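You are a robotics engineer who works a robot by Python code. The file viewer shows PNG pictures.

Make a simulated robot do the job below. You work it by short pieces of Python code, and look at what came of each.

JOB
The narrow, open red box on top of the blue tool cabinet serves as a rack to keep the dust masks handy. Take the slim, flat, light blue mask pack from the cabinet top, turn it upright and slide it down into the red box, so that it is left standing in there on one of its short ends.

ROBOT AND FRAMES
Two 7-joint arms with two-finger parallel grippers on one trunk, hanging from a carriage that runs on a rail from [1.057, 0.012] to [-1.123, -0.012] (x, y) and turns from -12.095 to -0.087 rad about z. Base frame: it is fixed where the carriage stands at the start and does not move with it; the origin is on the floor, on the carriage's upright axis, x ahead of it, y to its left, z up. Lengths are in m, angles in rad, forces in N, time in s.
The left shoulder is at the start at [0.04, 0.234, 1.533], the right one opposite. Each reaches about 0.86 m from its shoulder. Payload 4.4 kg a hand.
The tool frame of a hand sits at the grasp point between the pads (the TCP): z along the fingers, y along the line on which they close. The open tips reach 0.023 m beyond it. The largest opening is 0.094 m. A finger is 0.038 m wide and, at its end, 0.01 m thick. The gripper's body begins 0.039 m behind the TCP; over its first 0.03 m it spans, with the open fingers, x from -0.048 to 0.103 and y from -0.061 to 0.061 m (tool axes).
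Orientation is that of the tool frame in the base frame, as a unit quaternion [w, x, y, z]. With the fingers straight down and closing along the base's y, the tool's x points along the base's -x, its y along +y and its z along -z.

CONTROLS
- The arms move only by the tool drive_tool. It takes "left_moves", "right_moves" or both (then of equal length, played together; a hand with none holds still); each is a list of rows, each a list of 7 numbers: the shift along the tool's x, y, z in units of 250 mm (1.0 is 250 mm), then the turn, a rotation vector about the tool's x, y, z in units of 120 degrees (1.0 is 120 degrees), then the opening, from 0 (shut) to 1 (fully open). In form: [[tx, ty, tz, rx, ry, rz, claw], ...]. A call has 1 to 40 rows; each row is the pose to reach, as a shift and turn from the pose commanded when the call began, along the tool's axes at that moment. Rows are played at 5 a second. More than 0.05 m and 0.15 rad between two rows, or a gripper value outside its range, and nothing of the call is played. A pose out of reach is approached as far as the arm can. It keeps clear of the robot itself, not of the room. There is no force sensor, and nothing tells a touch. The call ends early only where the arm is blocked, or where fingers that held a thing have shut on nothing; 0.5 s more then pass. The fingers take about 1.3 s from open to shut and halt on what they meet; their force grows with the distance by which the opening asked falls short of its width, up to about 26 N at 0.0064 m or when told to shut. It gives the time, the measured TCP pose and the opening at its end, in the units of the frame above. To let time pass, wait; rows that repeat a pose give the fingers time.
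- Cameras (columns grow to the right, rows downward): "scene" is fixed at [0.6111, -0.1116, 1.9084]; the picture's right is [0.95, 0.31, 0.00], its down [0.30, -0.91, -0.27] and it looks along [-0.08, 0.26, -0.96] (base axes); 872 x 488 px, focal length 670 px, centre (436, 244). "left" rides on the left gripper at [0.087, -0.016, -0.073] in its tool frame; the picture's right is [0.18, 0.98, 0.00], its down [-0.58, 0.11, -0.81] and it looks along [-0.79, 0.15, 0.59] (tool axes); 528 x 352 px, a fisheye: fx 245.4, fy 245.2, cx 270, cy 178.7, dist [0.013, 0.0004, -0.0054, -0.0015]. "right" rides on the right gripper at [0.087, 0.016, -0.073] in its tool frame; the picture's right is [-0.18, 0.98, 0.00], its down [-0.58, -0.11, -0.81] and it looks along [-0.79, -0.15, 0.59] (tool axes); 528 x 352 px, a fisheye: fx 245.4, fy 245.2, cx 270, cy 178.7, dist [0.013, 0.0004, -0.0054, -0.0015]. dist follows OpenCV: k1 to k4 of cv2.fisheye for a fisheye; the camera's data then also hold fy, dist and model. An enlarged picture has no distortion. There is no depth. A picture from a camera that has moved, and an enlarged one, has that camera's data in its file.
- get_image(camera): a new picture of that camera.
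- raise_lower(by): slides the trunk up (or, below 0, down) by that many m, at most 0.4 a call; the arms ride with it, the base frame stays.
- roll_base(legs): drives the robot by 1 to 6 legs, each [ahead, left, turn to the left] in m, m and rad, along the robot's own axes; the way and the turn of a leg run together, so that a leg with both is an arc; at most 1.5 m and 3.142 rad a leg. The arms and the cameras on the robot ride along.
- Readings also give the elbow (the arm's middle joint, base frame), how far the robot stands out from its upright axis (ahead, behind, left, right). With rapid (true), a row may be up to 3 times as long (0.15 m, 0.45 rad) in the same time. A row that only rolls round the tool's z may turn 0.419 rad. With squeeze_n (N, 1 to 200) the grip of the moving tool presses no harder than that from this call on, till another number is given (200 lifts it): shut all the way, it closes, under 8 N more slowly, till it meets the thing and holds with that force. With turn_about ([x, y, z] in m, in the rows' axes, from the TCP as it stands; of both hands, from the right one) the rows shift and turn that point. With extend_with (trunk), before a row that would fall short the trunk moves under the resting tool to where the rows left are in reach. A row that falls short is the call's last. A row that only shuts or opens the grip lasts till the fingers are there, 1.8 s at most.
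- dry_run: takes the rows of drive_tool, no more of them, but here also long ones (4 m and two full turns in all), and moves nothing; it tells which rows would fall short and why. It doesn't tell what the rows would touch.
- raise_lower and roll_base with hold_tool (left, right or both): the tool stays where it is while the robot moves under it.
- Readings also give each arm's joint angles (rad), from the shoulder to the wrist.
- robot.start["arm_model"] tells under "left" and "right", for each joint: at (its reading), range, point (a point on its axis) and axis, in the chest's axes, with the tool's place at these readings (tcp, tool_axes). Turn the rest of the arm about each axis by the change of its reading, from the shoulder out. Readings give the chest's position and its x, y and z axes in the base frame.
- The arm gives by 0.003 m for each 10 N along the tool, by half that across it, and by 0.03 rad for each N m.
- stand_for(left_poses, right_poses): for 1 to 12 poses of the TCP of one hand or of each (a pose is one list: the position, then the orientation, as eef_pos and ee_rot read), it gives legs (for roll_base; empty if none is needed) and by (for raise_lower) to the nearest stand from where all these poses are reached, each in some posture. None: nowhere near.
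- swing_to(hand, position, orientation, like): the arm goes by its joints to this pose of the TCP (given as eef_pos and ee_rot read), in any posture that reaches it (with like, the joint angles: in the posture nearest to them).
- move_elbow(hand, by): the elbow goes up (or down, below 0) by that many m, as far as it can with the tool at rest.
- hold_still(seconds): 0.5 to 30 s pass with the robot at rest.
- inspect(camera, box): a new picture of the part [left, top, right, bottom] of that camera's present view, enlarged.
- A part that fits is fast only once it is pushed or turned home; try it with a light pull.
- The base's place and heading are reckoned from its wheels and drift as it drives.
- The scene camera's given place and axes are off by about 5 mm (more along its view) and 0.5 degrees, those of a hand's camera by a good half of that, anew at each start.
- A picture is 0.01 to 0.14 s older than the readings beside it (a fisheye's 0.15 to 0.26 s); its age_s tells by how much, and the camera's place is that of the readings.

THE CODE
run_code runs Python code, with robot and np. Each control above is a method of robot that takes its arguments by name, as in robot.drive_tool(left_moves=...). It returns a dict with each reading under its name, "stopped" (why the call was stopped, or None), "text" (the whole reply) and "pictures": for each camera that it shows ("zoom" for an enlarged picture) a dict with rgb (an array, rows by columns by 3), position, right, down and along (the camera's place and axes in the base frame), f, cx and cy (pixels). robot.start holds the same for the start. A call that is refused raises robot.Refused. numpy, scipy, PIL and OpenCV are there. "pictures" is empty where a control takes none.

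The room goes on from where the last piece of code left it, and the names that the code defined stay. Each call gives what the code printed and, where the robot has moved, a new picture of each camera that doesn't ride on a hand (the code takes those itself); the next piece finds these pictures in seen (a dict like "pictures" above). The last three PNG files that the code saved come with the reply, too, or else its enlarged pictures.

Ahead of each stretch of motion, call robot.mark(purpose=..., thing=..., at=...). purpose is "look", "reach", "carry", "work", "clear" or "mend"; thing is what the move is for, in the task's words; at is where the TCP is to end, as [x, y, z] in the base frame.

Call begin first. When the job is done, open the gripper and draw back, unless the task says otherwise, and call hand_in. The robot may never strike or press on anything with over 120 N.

Request:
begin()

```text
The code runs in /workdir/runs/start0.
time: 0.0
left_eef_pos: [0.3562, 0.2729, 1.0002]
left_ee_rot: [0.0, 0.0, 1.0, 0.001]
left_grip_width: 0.0941
left_joint angles: [-0.106, -0.002, 0.112, 1.789, 0.01, -1.682, -0.112]
left_elbow: [0.0296, 0.2367, 1.158]
right_eef_pos: [0.6126, -0.1023, 1.2281]
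right_ee_rot: [0.001, -0.001, 1.0, 0.0]
right_grip_width: 0.0942
right_joint angles: [1.016, 0.269, -0.991, 1.251, 0.927, -1.744, 0.764]
right_elbow: [0.3624, -0.308, 1.3528]
trunk travel left (down, up): [-0.67, 0.1]
robot x, y, heading: [0.001, -0.0017, 0.003]
stands out: [0.667, 0.094, 0.335, 0.393]
chest position: [-0.0013, 0.0006, 1.5323]
chest axes: [[1.0, 0.0, 0.0], [0.0, 1.0, 0.0], [0.0, 0.0, 1.0]]
at 0 s; pictures: scene
```

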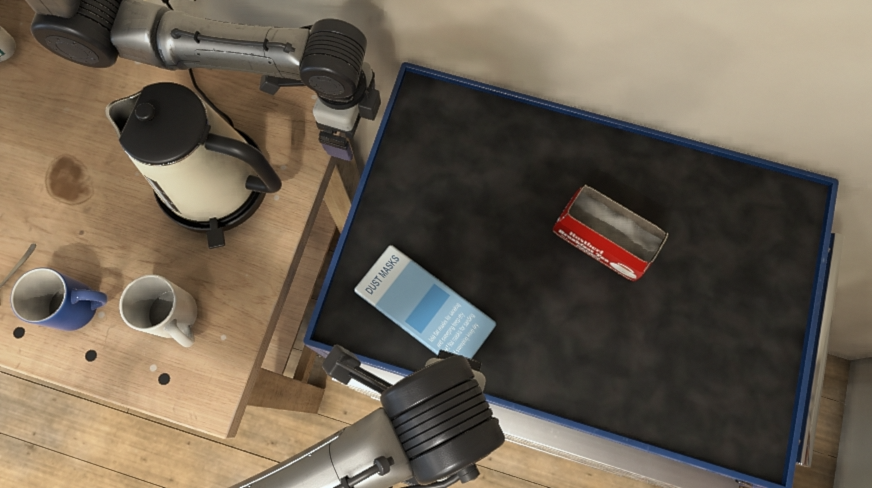

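```python
import numpy as np, cv2
from PIL import Image
print(robot.start.keys())
print(robot.start['arm_model'])
def save(p,n,s=1):
    im=Image.fromarray(p['rgb'])
    if s!=1: im=im.resize((int(im.width*s),int(im.height*s)),Image.LANCZOS)
    im.save(n)
r=robot.get_image(camera='right'); pr=r['pictures']['right']; save(pr,'r.png',2)
print({k:v for k,v in pr.items() if k!='rgb'})
r=robot.get_image(camera='left'); pl=r['pictures']['left']; save(pl,'l.png',2)
print({k:v for k,v in pl.items() if k!='rgb'})
r=robot.get_image(camera='scene'); ps=r['pictures']['scene']; save(ps,'s.png',2)
print({k:v for k,v in ps.items() if k!='rgb'})
```

```text
dict_keys(['stopped', 'text', 'time', 'left_eef_pos', 'left_ee_rot', 'left_grip_width', 'left_joint angles', 'left_elbow', 'right_eef_pos', 'right_ee_rot', 'right_grip_width', 'right_joint angles', 'right_elbow', 'trunk travel left (down, up)', 'robot x, y, heading', 'stands out', 'chest position', 'chest axes', 'pictures', 'arm_model'])
{'left': {'at': [-0.10716, -0.00227, 0.1124, 1.78914, 0.00977, -1.68232, -0.11083], 'range': [[-1.15192, 2.96706], [-0.40143, 2.56563], [-2.56563, 2.56563], [0.03491, 2.51327], [-2.86234, 2.86234], [-2.00713, 2.00713], [-3.00197, 3.00197]], 'point': [[0.04, 0.1614, 0.0], [0.04, 0.2343, 0.0], [0.028, 0.2341, -0.1117], [0.0309, 0.237, -0.3757], [0.1372, 0.2492, -0.3951], [0.3558, 0.2735, -0.3705], [0.3558, 0.2735, -0.4255]], 'axis': [[0.0, -1.0, 0.0], [0.9943, 0.0, -0.1069], [0.1069, 0.0022, 0.9943], [0.1118, -0.9937, -0.0098], [-0.9877, -0.11, -0.1114], [0.1107, -0.9939, 0.0], [-0.0001, 0.0, 1.0]], 'slides': [False, False, False, False, False, False, False], 'tcp': [0.3558, 0.2735, -0.5325], 'tool_axes': [[-1.0, 0.0, -0.0001], [0.0, 1.0, 0.0], [0.0001, 0.0, -1.0]]}, 'right': {'at': [1.01613, 0.26826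, -0.99082, 1.25158, 0.92625, -1.74393, 0.76515], 'range': [[-1.15192, 2.96706], [-0.40143, 2.56563], [-2.56563, 2.56563], [0.03491, 2.51327], [-2.86234, 2.86234], [-2.00713, 2.00713], [-3.00197, 3.00197]], 'point': [[0.04, -0.1614, 0.0], [0.04, -0.2344, 0.0], [0.1321, -0.2641, -0.057], [0.3619, -0.3084, -0.1792], [0.4555, -0.2531, -0.1798], [0.6127, -0.102, -0.1417], [0.6127, -0.102, -0.1967]], 'axis': [[0.0, -1.0, 0.0], [-0.5266, 0.0, -0.8501], [0.8197, -0.265, -0.5078], [0.317, -0.5285, 0.7876], [0.7102, 0.6826, 0.1722], [0.6929, -0.721, 0.0002], [0.0001, -0.0002, -1.0]], 'slides': [False, False, False, False, False, False, False], 'tcp': [0.6127, -0.102, -0.3037], 'tool_axes': [[-1.0, -0.0004, -0.0001], [-0.0004, 1.0, -0.0002], [0.0001, -0.0002, -1.0]]}}
{'position': array([ 0.5253, -0.0854,  1.3023]), 'right': array([ 0.1849,  0.9828, -0.0011]), 'down': array([ 0.5824, -0.1086,  0.8057]), 'along': array([ 0.7916, -0.1496, -0.5924]), 'f': 245.4, 'cx': 270.0, 'cy': 178.7, 'fy': 245.2, 'dist': array([ 0.013 ,  0.0004, -0.0054, -0.0015]), 'model': 'fisheye', 'age_s': 0.184}
{'position': array([0.2681, 0.2573, 1.0731]), 'right': array([-1.848e-01,  9.828e-01, -2.000e-04]), 'down': array([0.5814, 0.1095, 0.8061]), 'along': array([ 0.7923,  0.1489, -0.5916]), 'f': 245.4, 'cx': 270.0, 'cy': 178.7, 'fy': 245.2, 'dist': array([ 0.013 ,  0.0004, -0.0054, -0.0015]), 'model': 'fisheye', 'age_s': 0.219}
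{'position': array([ 0.6111, -0.1116,  1.9084]), 'right': array([0.9509, 0.3096, 0.    ]), 'down': array([ 0.2979, -0.9147, -0.2731]), 'along': array([-0.0845,  0.2596, -0.962 ]), 'f': 670.4, 'cx': 436.0, 'cy': 244.0, 'age_s': 0.114}
at 0 s; pictures: r.png, l.png, s.png
```

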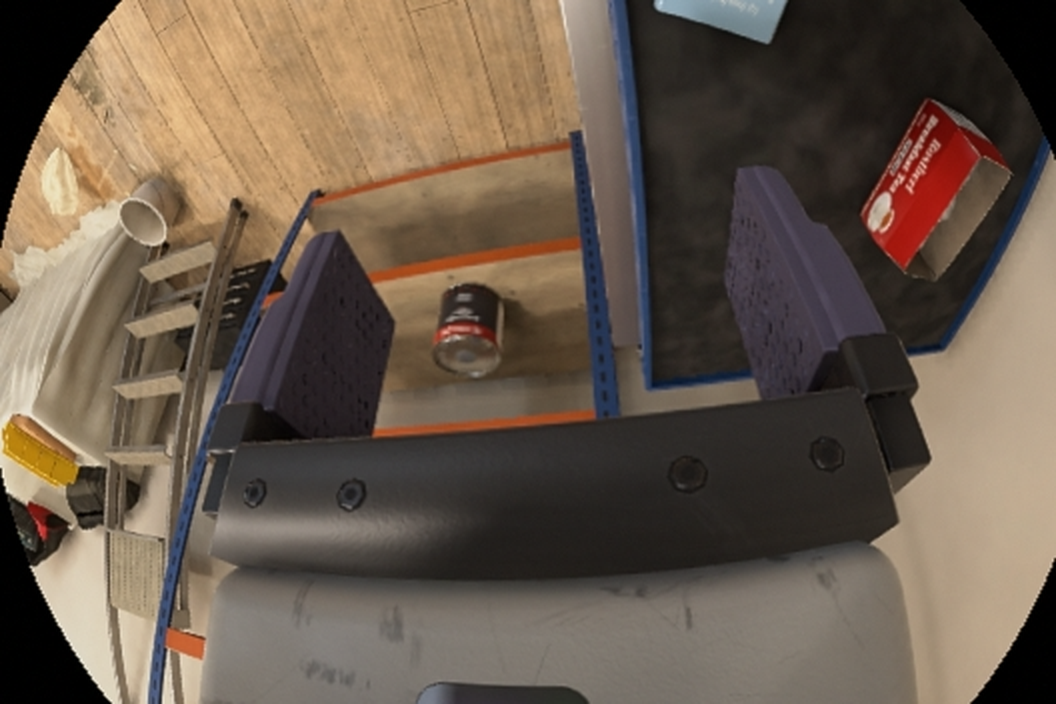

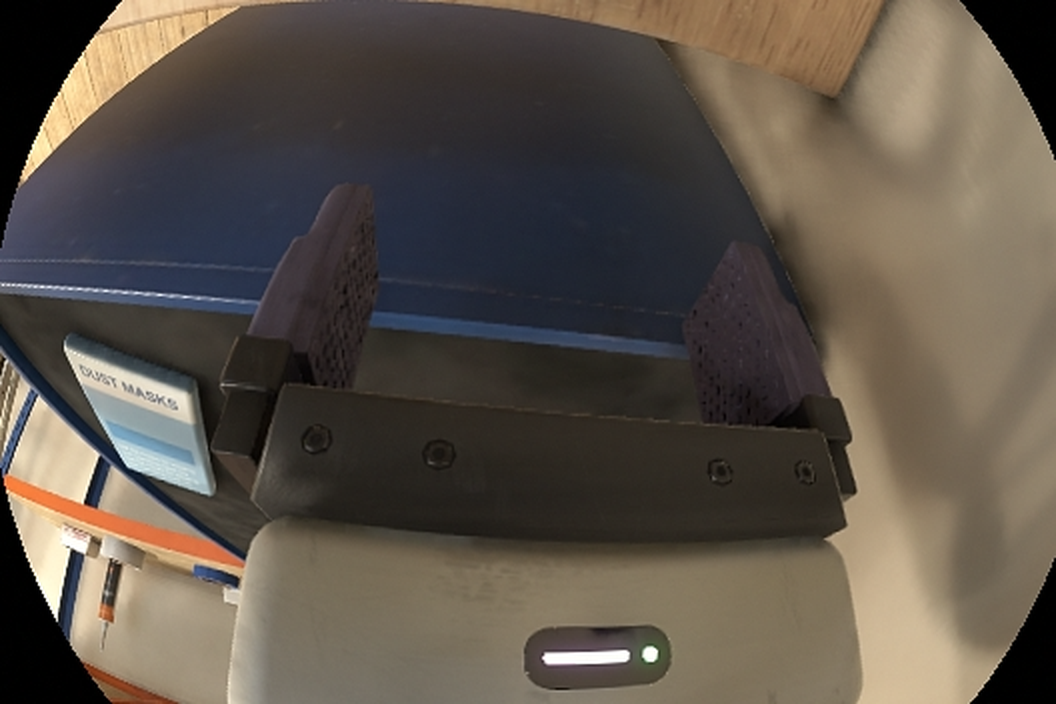

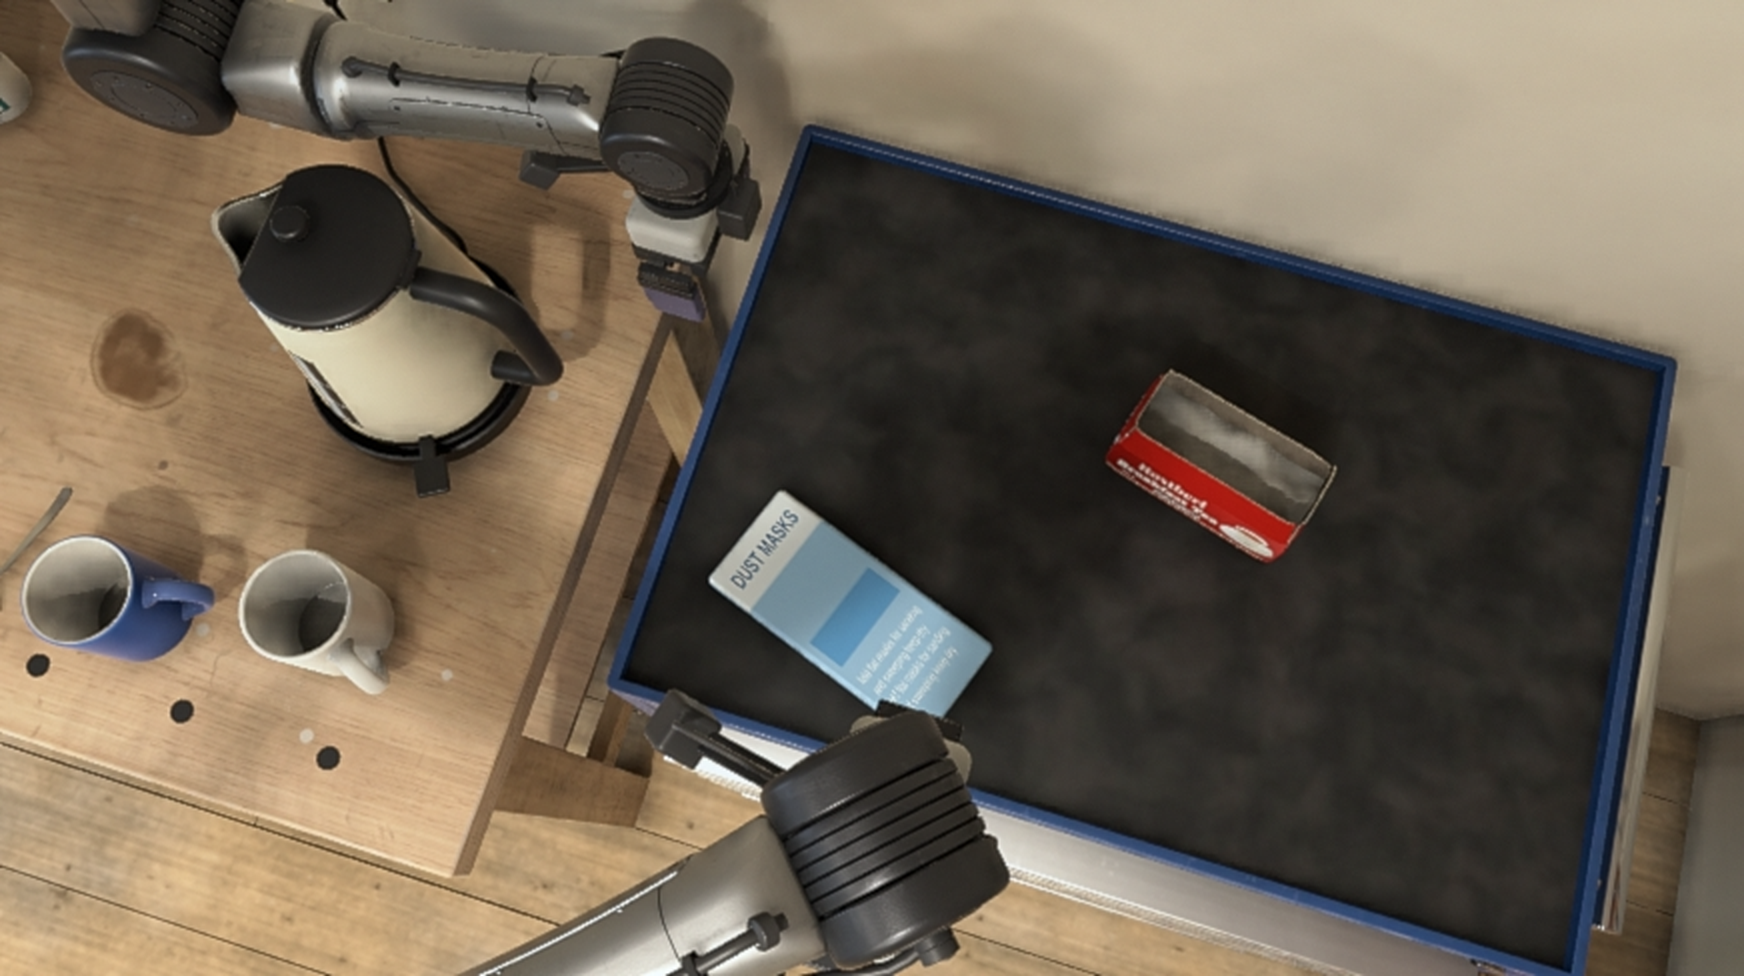

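```python
def zoom(cam,box,n=None,s=1):
    r=robot.inspect(camera=cam,box=box); p=r['pictures']['zoom']
    if n: save(p,n,s)
    print(p['rgb'].shape,{k:v for k,v in p.items() if k!='rgb'})
    return p
zp=zoom('scene',[335,230,515,380],'zp.png')
zb=zoom('scene',[540,170,690,295],'zb.png')
zl=zoom('left',[15,155,125,260],'zl.png')
```

```text
(488, 872, 3) {'position': array([ 0.6111, -0.1116,  1.9084]), 'right': array([0.9509, 0.3096, 0.    ]), 'down': array([ 0.2979, -0.9147, -0.2731]), 'along': array([-0.0845,  0.2596, -0.962 ]), 'f': 2181.0, 'cx': 471.8, 'cy': 45.5, 'age_s': 0.114}
(488, 872, 3) {'position': array([ 0.6111, -0.1116,  1.9084]), 'right': array([0.9509, 0.3096, 0.    ]), 'down': array([ 0.2979, -0.9147, -0.2731]), 'along': array([-0.0845,  0.2596, -0.962 ]), 'f': 2617.2, 'cx': -262.8, 'cy': 288.9, 'age_s': 0.114}
(528, 528, 3) {'position': array([0.2681, 0.2573, 1.0731]), 'right': array([-1.848e-01,  9.828e-01, -2.000e-04]), 'down': array([0.5814, 0.1095, 0.8061]), 'along': array([ 0.7923,  0.1489, -0.5916]), 'f': 462.9, 'cx': 837.8, 'cy': 166.5, 'age_s': 0.219}
at 0 s; pictures: zp.png, zb.png, zl.png
```

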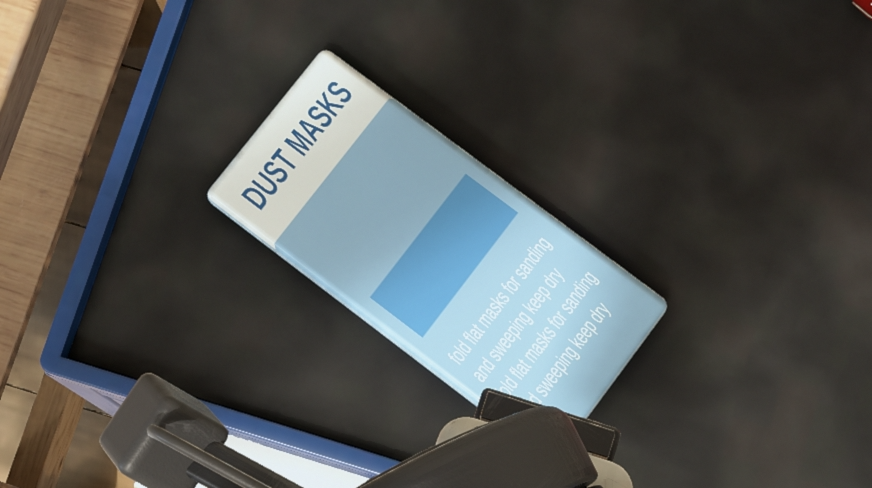

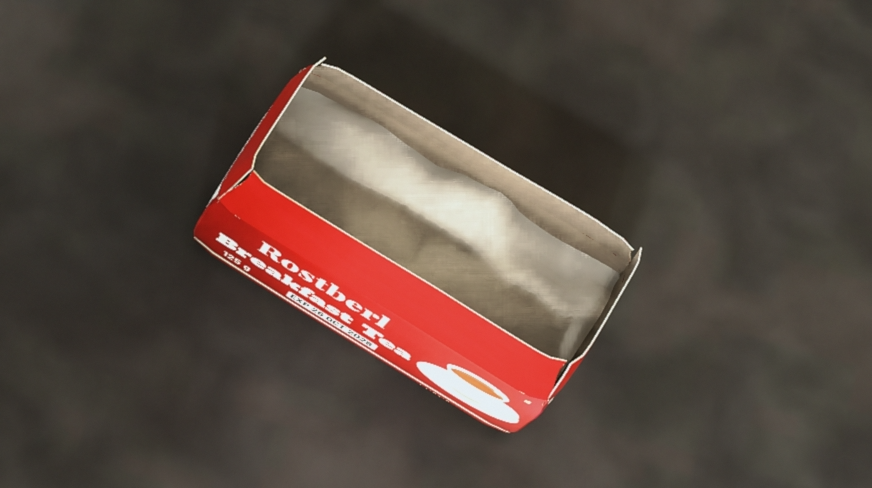

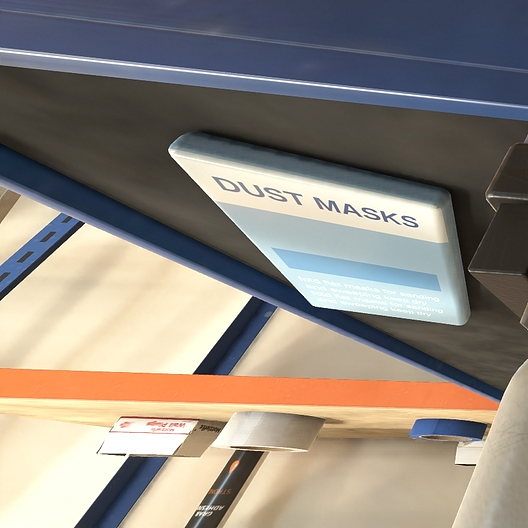

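```python
zrb=zoom('right',[420,40,520,150],'zrb.png',2)
zrp=zoom('right',[310,0,410,50],'zrp.png',2)
zb2=zoom('scene',[548,180,675,285],'zb2.png',2)
```

```text
(528, 528, 3) {'position': array([ 0.5253, -0.0854,  1.3023]), 'right': array([ 0.1849,  0.9828, -0.0011]), 'down': array([ 0.5824, -0.1086,  0.8057]), 'along': array([ 0.7916, -0.1496, -0.5924]), 'f': 262.6, 'cx': -35.4, 'cy': 563.0, 'age_s': 0.184}
(528, 528, 3) {'position': array([ 0.5253, -0.0854,  1.3023]), 'right': array([ 0.1849,  0.9828, -0.0011]), 'down': array([ 0.5824, -0.1086,  0.8057]), 'along': array([ 0.7916, -0.1496, -0.5924]), 'f': 842.0, 'cx': -152.4, 'cy': 943.4, 'age_s': 0.184}
(488, 872, 3) {'position': array([ 0.6111, -0.1116,  1.9084]), 'right': array([0.9509, 0.3096, 0.    ]), 'down': array([ 0.2979, -0.9147, -0.2731]), 'along': array([-0.0845,  0.2596, -0.962 ]), 'f': 3115.7, 'cx': -379.7, 'cy': 297.4, 'age_s': 0.114}
at 0 s; pictures: zrb.png, zrp.png, zb2.png
```

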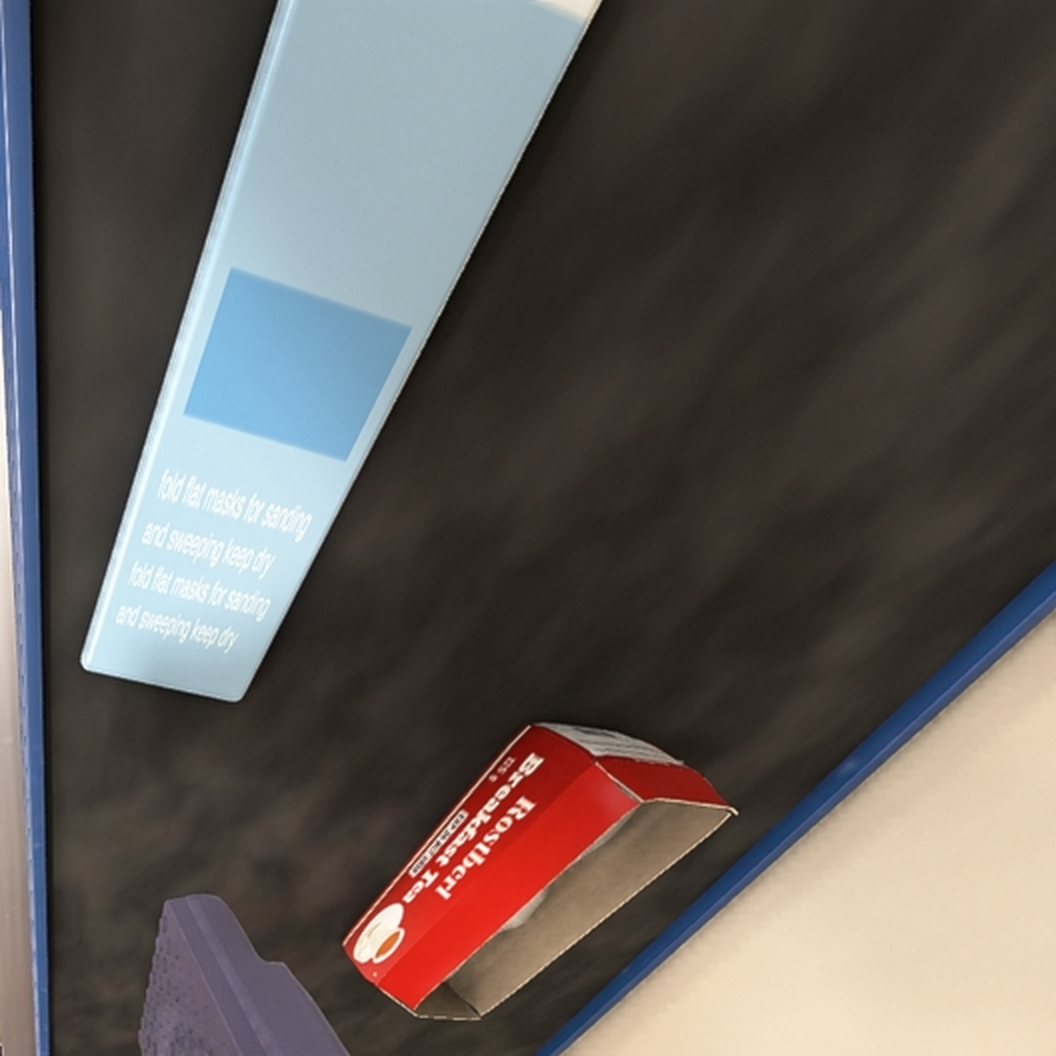

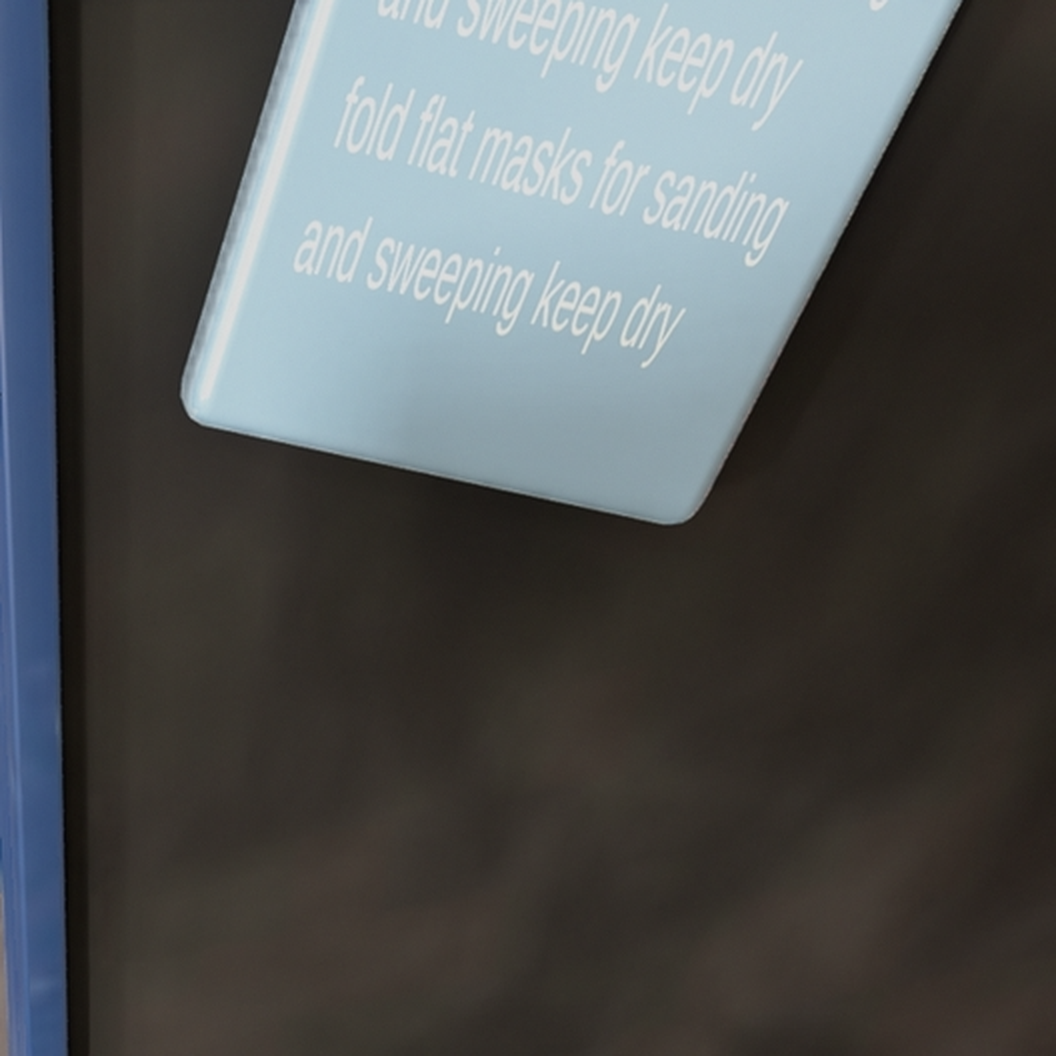

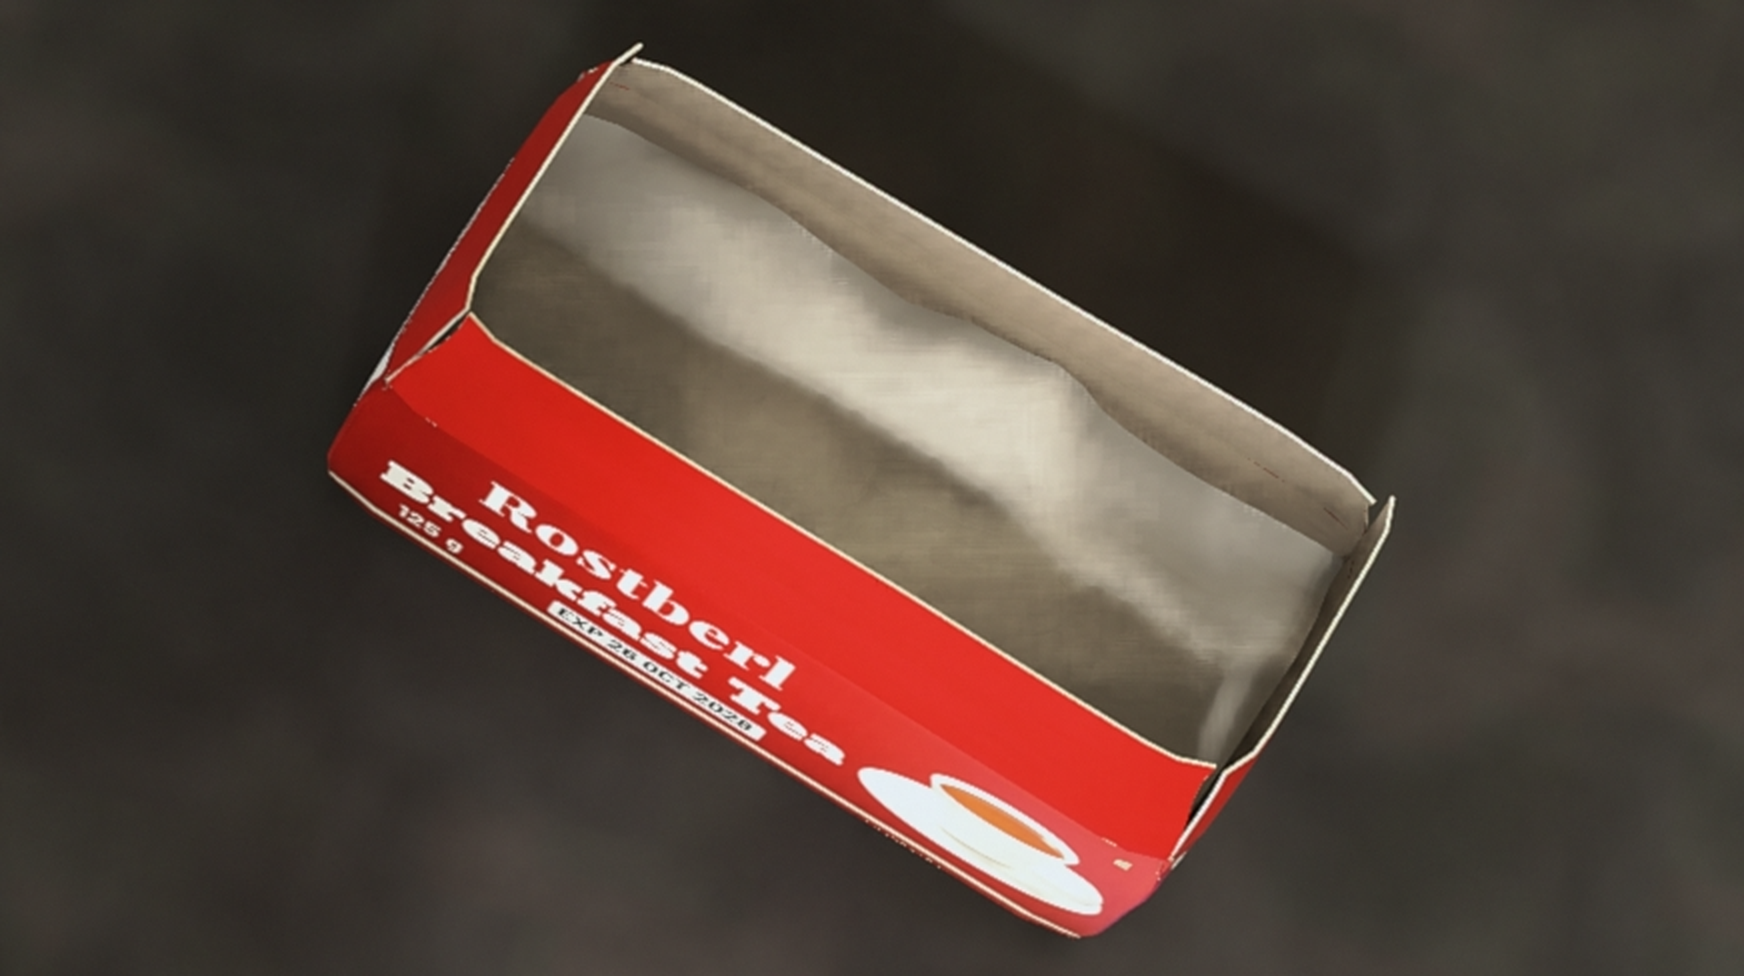

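```python
def ray(p,u,v):
    if p.get('model')=='fisheye':
        K=np.array([[p['f'],0,p['cx']],[0,p['fy'],p['cy']],[0,0,1]])
        x,y=cv2.fisheye.undistortPoints(np.array([[[u,v]]],float),K,np.array(p['dist']))[0,0]
    else:
        x=(u-p['cx'])/p['f']; y=(v-p['cy'])/p['f']
    d=x*np.array(p['right'])+y*np.array(p['down'])+np.array(p['along'])
    return np.array(p['position']),d/np.linalg.norm(d)
def tri(*obs):
    A=np.zeros((3,3));b=np.zeros(3);rs=[]
    for p,u,v in obs:
        o,d=ray(p,u,v);M=np.eye(3)-np.outer(d,d);A+=M;b+=M@o;rs.append((o,M))
    x=np.linalg.solve(A,b)
    return x,[round(float(np.linalg.norm(M@(x-o))),4) for o,M in rs]
def onz(p,u,v,z):
    o,d=ray(p,u,v); return o+d*(z-o[2])/d[2]
def proj(p,X):
    d=np.array(X)-p['position']; c=np.array([d@p['right'],d@p['down'],d@p['along']])
    if p.get('model')=='fisheye':
        r=np.hypot(c[0],c[1]);th=np.arctan2(r,c[2]);k=p['dist']
        td=th*(1+k[0]*th**2+k[1]*th**4+k[2]*th**6+k[3]*th**8)
        return np.array([p['cx']+p['f']*td*c[0]/r,p['cy']+p['fy']*td*c[1]/r])
    return np.array([p['cx']+p['f']*c[0]/c[2],p['cy']+p['f']*c[1]/c[2]])
np.set_printoptions(precision=4,suppress=True)
S=[(371,297),(467,174),(518,212),(422,337)]
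R=[(231,268),(411,327),(347,461),(184,414)]
L=[(272,248),(439,275),(442,291),(289,267)]
for s,r_,l in zip(S,R,L):
    print('SR',tri((zp,*s),(zrb,r_[0]/2,r_[1]/2)),'SL',tri((zp,*s),(zl,*l)),'RL',tri((zl,*l),(zrb,r_[0]/2,r_[1]/2)))
for s,r_ in [((470,313),(641,801)),((641,45),(737,812)),((1215,766),(416,1014)),((1393,497),(480,1018)),((329,470),(531,726)),((1080,937),(343,944)),((388,381),(597,760))]:
    print(tri((zb2,s[0]/2,s[1]/2),(zrb,r_[0]/2,r_[1]/2)))
```

```text
SR (array([0.5174, 0.0252, 0.9429]), [0.0024, 0.0024]) SL (array([0.5229, 0.0211, 0.9706]), [0.0009, 0.0009]) RL (array([0.5189, 0.0206, 0.9706]), [0.0041, 0.0041])
SR (array([0.5417, 0.0893, 0.954 ]), [0.0022, 0.0022]) SL (array([0.5452, 0.0855, 0.9704]), [0.0005, 0.0005]) RL (array([0.541 , 0.0851, 0.9701]), [0.0033, 0.0033])
SR (array([0.5697, 0.0795, 0.9551]), [0.0013, 0.0013]) SL (array([0.5714, 0.0758, 0.9704]), [0.0, 0.0]) RL (array([0.5682, 0.0753, 0.9701]), [0.0024, 0.0024])
SR (array([0.5459, 0.0153, 0.9418]), [0.0012, 0.0012]) SL (array([0.5491, 0.0113, 0.9701]), [0.0006, 0.0006]) RL (array([0.5458, 0.0107, 0.9699]), [0.0034, 0.0034])
(array([0.6935, 0.2223, 1.0331]), [0.0003, 0.0003])
(array([0.707 , 0.2707, 1.0338]), [0.0001, 0.0001])
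(array([0.8136, 0.1858, 1.0388]), [0.0011, 0.0011])
(array([0.8304, 0.235 , 1.0341]), [0.0014, 0.0014])
(array([0.6864, 0.2194, 0.9549]), [0.0, 0.0])
(array([0.8199, 0.1817, 0.9521]), [0.0013, 0.0013])
(array([0.6871, 0.2199, 1.002 ]), [0.0006, 0.0006])
at 0 s; pictures: none, as the robot has not moved
```

```python
zl2=zoom('left',[28,160,108,215],'zl2.png',2)
zp2=zoom('scene',[350,240,500,362],'zp2.png',2)
for uv in [(325,47),(205,196),(670,303)]:
    print(onz(zp,*uv,0.966))
for uv in [(404,63),(838,180),(304,342),(795,487)]:
    print('cab',onz(ps,*uv,0.966))
```

```text
(528, 528, 3) {'position': array([0.2681, 0.2573, 1.0731]), 'right': array([-0.1848,  0.9828, -0.0002]), 'down': array([0.5814, 0.1095, 0.8061]), 'along': array([ 0.7923,  0.1489, -0.5916]), 'f': 716.0, 'cx': 1080.3, 'cy': 224.1, 'age_s': 0.219}
(488, 872, 3) {'position': array([ 0.6111, -0.1116,  1.9084]), 'right': array([0.9509, 0.3096, 0.    ]), 'down': array([ 0.2979, -0.9147, -0.2731]), 'along': array([-0.0845,  0.2596, -0.962 ]), 'f': 2681.5, 'cx': 480.0, 'cy': 16.0, 'age_s': 0.114}
[0.4659 0.1216 0.966 ]
[0.4379 0.0408 0.966 ]
[0.6463 0.0588 0.966 ]
cab [0.388  0.4102 0.966 ]
cab [1.0715 0.4247 0.966 ]
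cab [ 0.3965 -0.0505  0.966 ]
cab [ 1.0842 -0.0282  0.966 ]
at 0 s; pictures: zl2.png, zp2.png
```

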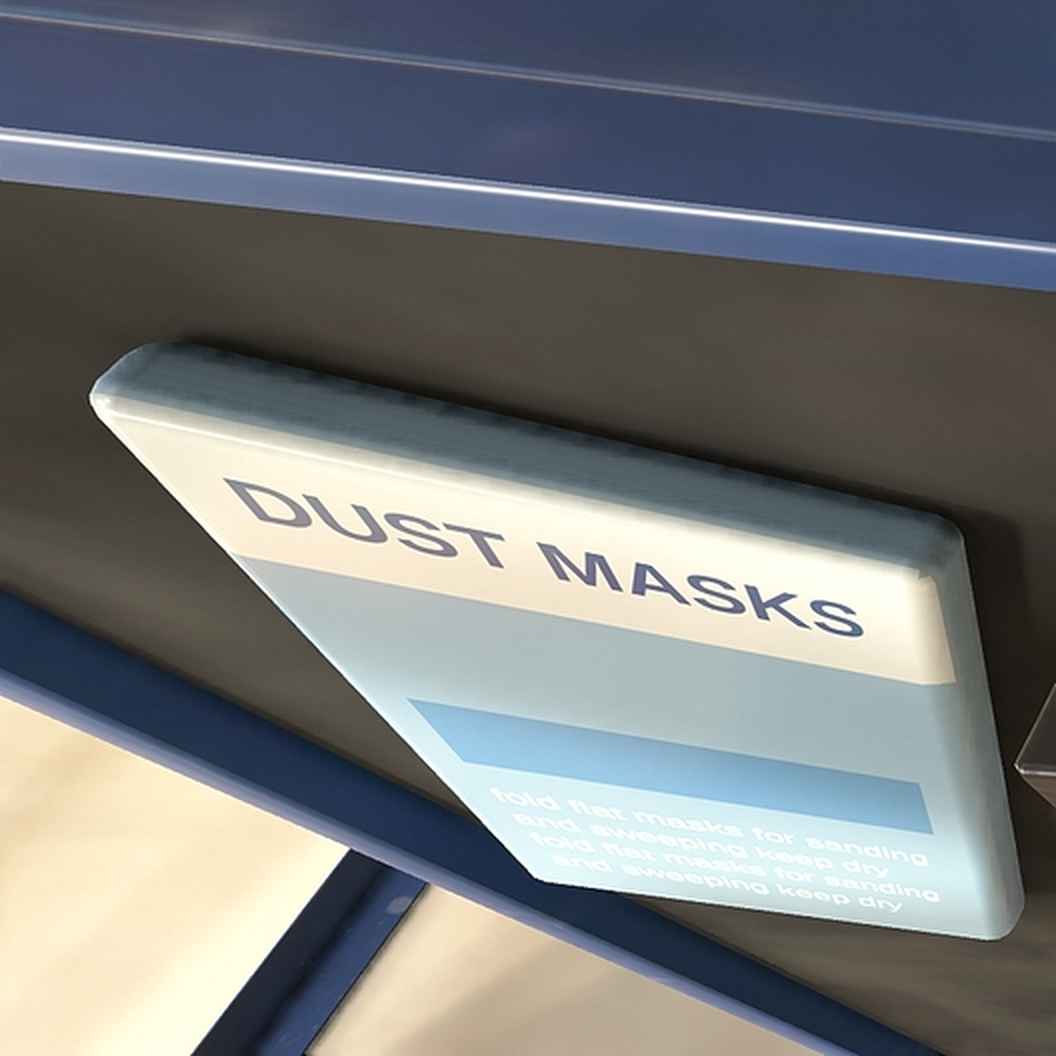

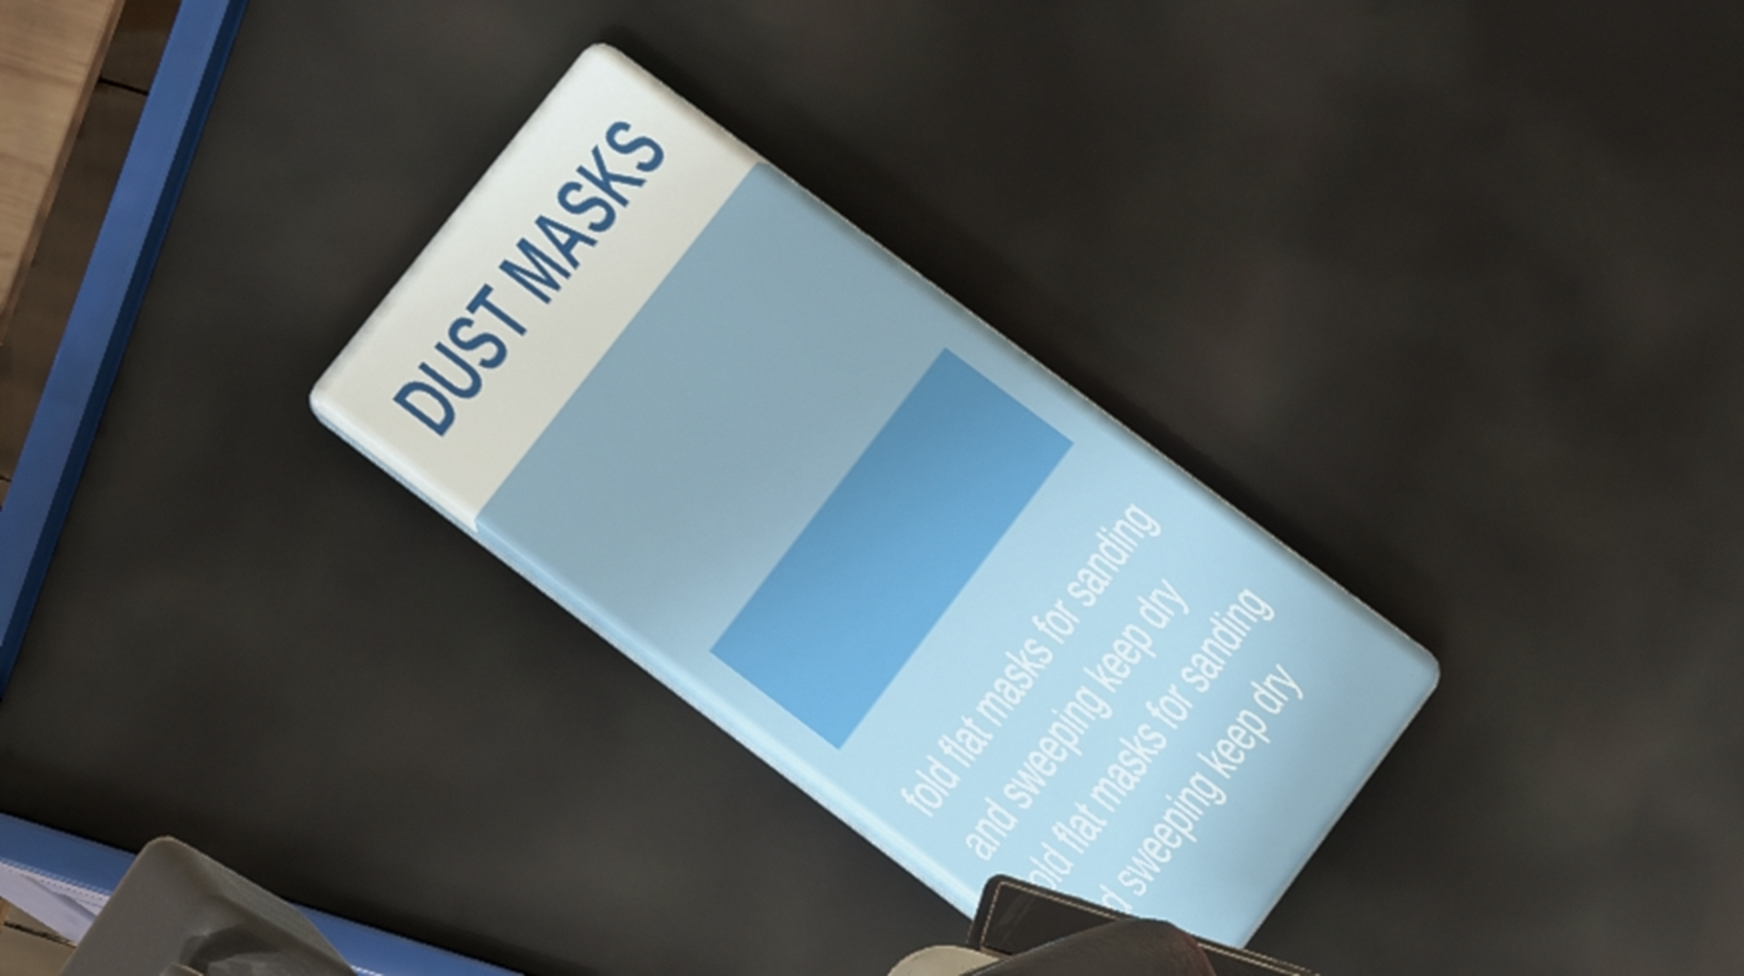

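```python
# pack edges in scene zoom (2x coords)
e1=[onz(zp2,u/2,v/2,0.968) for u,v in [(622,52),(1428,652)]]
e2=[onz(zp2,u/2,v/2,0.957) for u,v in [(320,420),(970,915)]]
a=e1[1]-e1[0];a[2]=0;a/=np.linalg.norm(a);w=np.cross([0,0,1],a)
print(a,np.degrees(np.arctan2(a[1],a[0])),[p@w for p in e1+e2])
h1=[onz(zp2,u/2,v/2,0.968) for u,v in [(580,55),(316,386)]]
h2=[onz(zp2,u/2,v/2,0.966) for u,v in [(1436,692),(1245,945)]]
print([p@a for p in h1+h2])
# thickness from left cam: intersect with header end plane
def onplane(p,u,v,n,c):
    o,d=ray(p,u,v);return o+d*(c-o@n)/(d@n)
c=np.mean([p@a for p in h1])
for uv in [(540,422),(530,480),(527,500)]: print(onplane(zl2,uv[0]/2,uv[1]/2,a,c))
print(tri((zp2,392/2,400/2),(zl2,222/2,478/2)),tri((zp2,758/2,162/2),(zl2,935/2,686/2)))
zk=zoom('scene',[60,20,400,260],'zk.png',2)
zt=zoom('left',[300,0,480,110],'zt.png',1)
zf=zoom('right',[100,70,460,240],'zf.png',2)
```

```text
[ 0.9438 -0.3305  0.    ] -19.301126251412963 [np.float64(0.26852975772510884), np.float64(0.26852975772510884), np.float64(0.18326597759094385), np.float64(0.1838532662416093)]
[np.float64(0.3994335778882266), np.float64(0.40011625358173625), np.float64(0.5917020088997768), np.float64(0.5912427946125342)]
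[0.4512 0.0789 0.9611]
[0.4522 0.0818 0.9691]
[0.4526 0.0829 0.9718]
(array([0.4547, 0.0463, 0.9708]), [0.0016, 0.0016]) (array([0.5017, 0.1069, 0.971 ]), [0.0, 0.0])
(488, 872, 3) {'position': array([ 0.6111, -0.1116,  1.9084]), 'right': array([0.9509, 0.3096, 0.    ]), 'down': array([ 0.2979, -0.9147, -0.2731]), 'along': array([-0.0845,  0.2596, -0.962 ]), 'f': 1363.1, 'cx': 854.9, 'cy': 455.5, 'age_s': 0.114}
(528, 528, 3) {'position': array([0.2681, 0.2573, 1.0731]), 'right': array([-0.1848,  0.9828, -0.0002]), 'down': array([0.5814, 0.1095, 0.8061]), 'along': array([ 0.7923,  0.1489, -0.5916]), 'f': 261.6, 'cx': -33.2, 'cy': 560.8, 'age_s': 0.219}
(528, 528, 3) {'position': array([ 0.5253, -0.0854,  1.3023]), 'right': array([ 0.1849,  0.9828, -0.0011]), 'down': array([ 0.5824, -0.1086,  0.8057]), 'along': array([ 0.7916, -0.1496, -0.5924]), 'f': 269.4, 'cx': 241.6, 'cy': 302.4, 'age_s': 0.184}
at 0 s; pictures: zk.png, zt.png, zf.png
```

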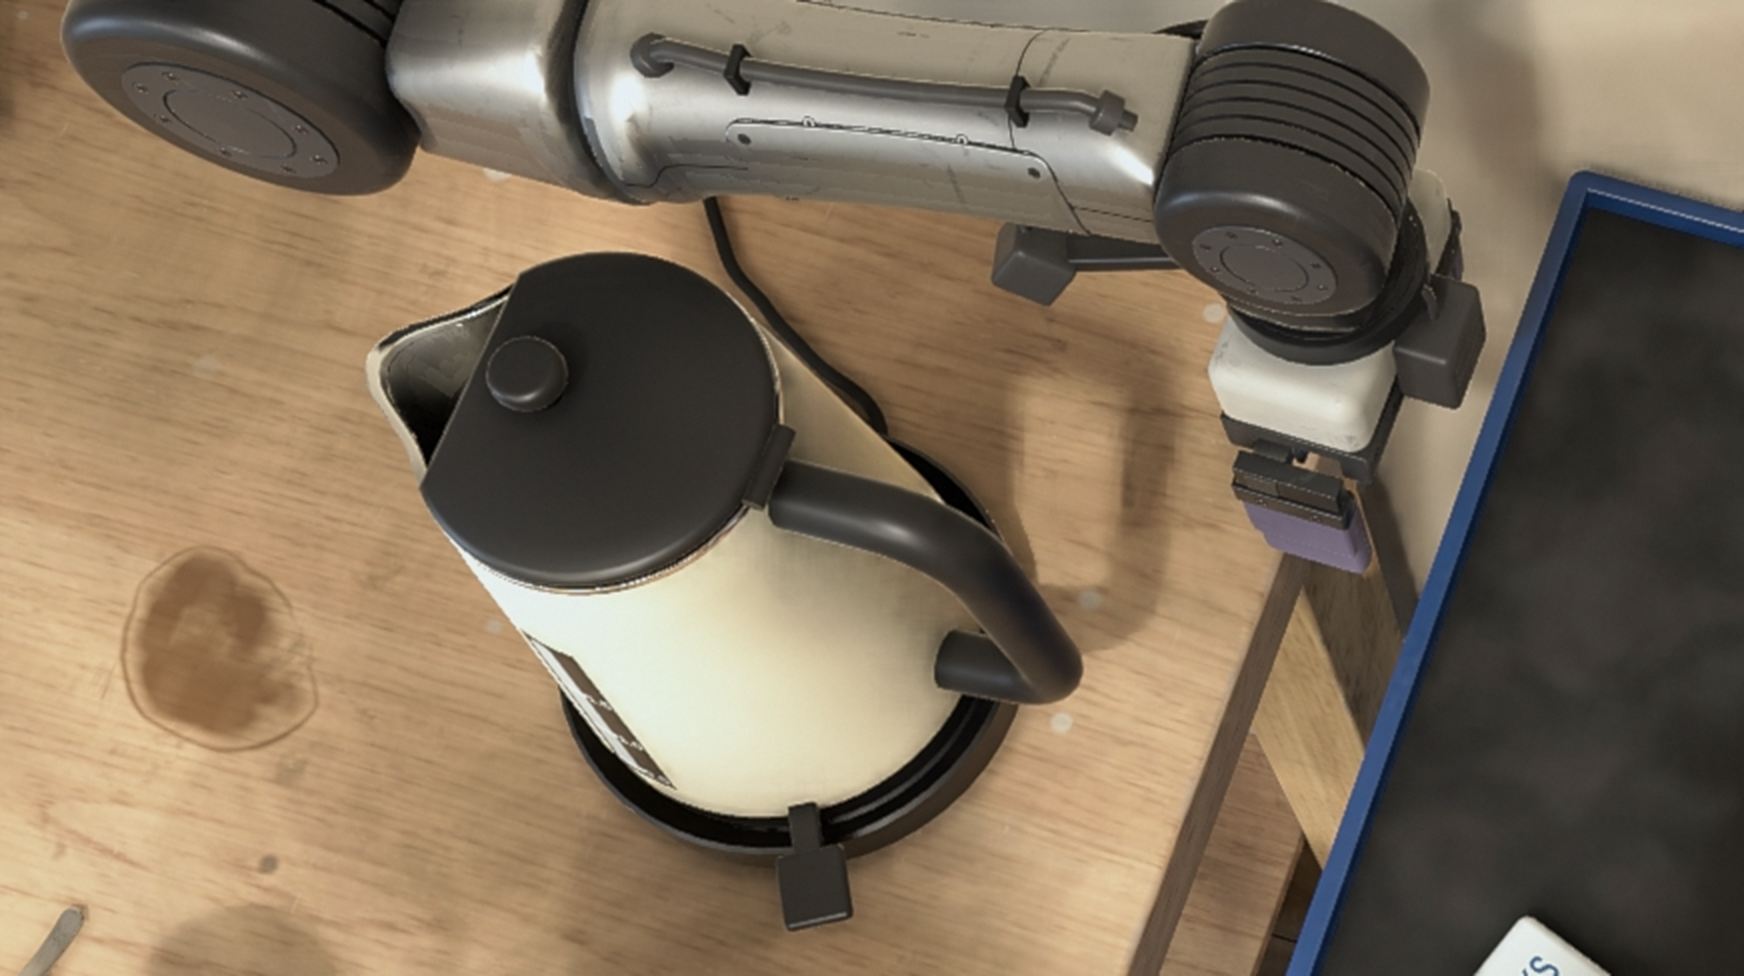

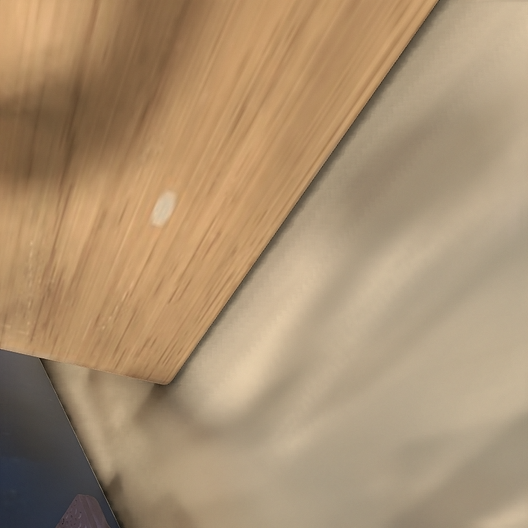

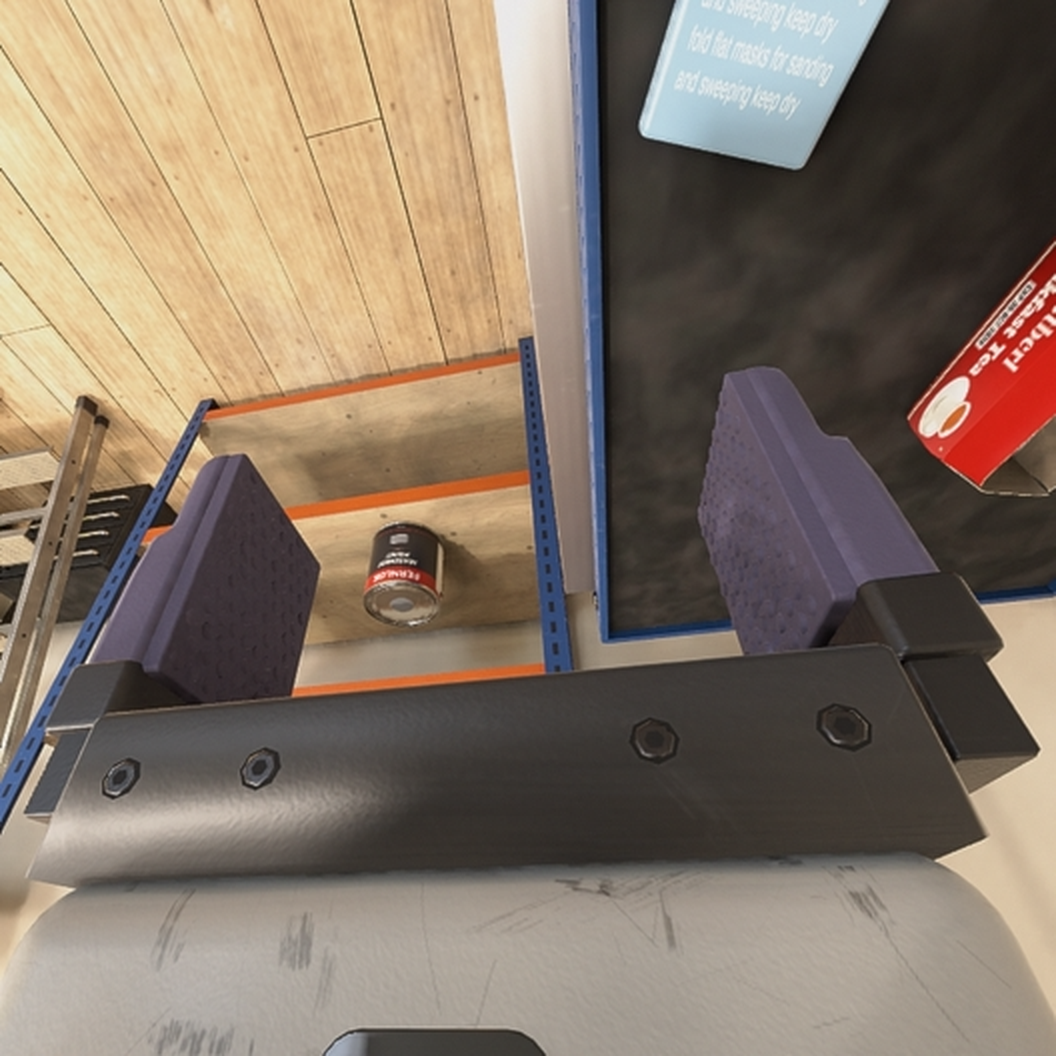

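```python
print('spot',tri((zk,1214/2,312/2),(zt,164,208)))
zt_=tri((zk,1214/2,312/2),(zt,164,208))[0][2]
for zt0 in [zt_,0.75,0.85]:
    cb=onz(zk,790/2,640/2,zt0+0.02); print('base',cb,np.linalg.norm(onz(zk,1030/2,640/2,zt0+0.02)-cb))
    o,d=ray(zk,595/2,420/2); s=((cb-o)[:2]@d[:2])/(d[:2]@d[:2]); lid=o+s*d; print('lid',lid, np.linalg.norm(onz(zk,780/2,400/2,lid[2])-lid))
    print('handle',onz(zk,1000/2,545/2,lid[2]-0.03),onz(zk,1082/2,670/2,zt0+0.06))
from scipy.spatial.transform import Rotation as Rot
def Rq(q): return Rot.from_quat([q[1],q[2],q[3],q[0]]).as_matrix()
def qR(R):
    x=Rot.from_matrix(R).as_quat(); return [x[3],x[0],x[1],x[2]]
P0=np.array(robot.start['right_eef_pos']);R0=Rq(robot.start['right_ee_rot'])
for uv,y in [((246,455),-0.047),((320,566),-0.047),((725,375),0.047),((698,520),0.047)]:
    X=onplane(zf,uv[0]/2,uv[1]/2,R0[:,1],P0@R0[:,1]+y); print(R0.T@(X-P0))
```

```text
spot (array([0.2557, 0.3306, 0.9145]), [0.003, 0.003])
base [0.158  0.1447 0.9345] 0.09171262712523394
lid [0.1579 0.1445 1.1233] 0.05813400897678788
handle [0.2834 0.1542 1.0933] [0.2827 0.1564 0.9745]
base [0.0815 0.188  0.77  ] 0.10720600060603767
lid [0.0813 0.1877 0.9907] 0.06795481491427215
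handle [0.23   0.1975 0.9607] [0.2248 0.2036 0.81  ]
base [0.128  0.1617 0.87  ] 0.09778874826889454
lid [0.1278 0.1614 1.0713] 0.06198548823522498
handle [0.2624 0.1712 1.0413] [0.26   0.1749 0.91  ]
[ 0.0239 -0.047   0.0203]
[-0.0134 -0.047   0.0203]
[0.0315 0.047  0.009 ]
[-0.0026  0.047   0.0094]
at 0 s; pictures: none, as the robot has not moved
```

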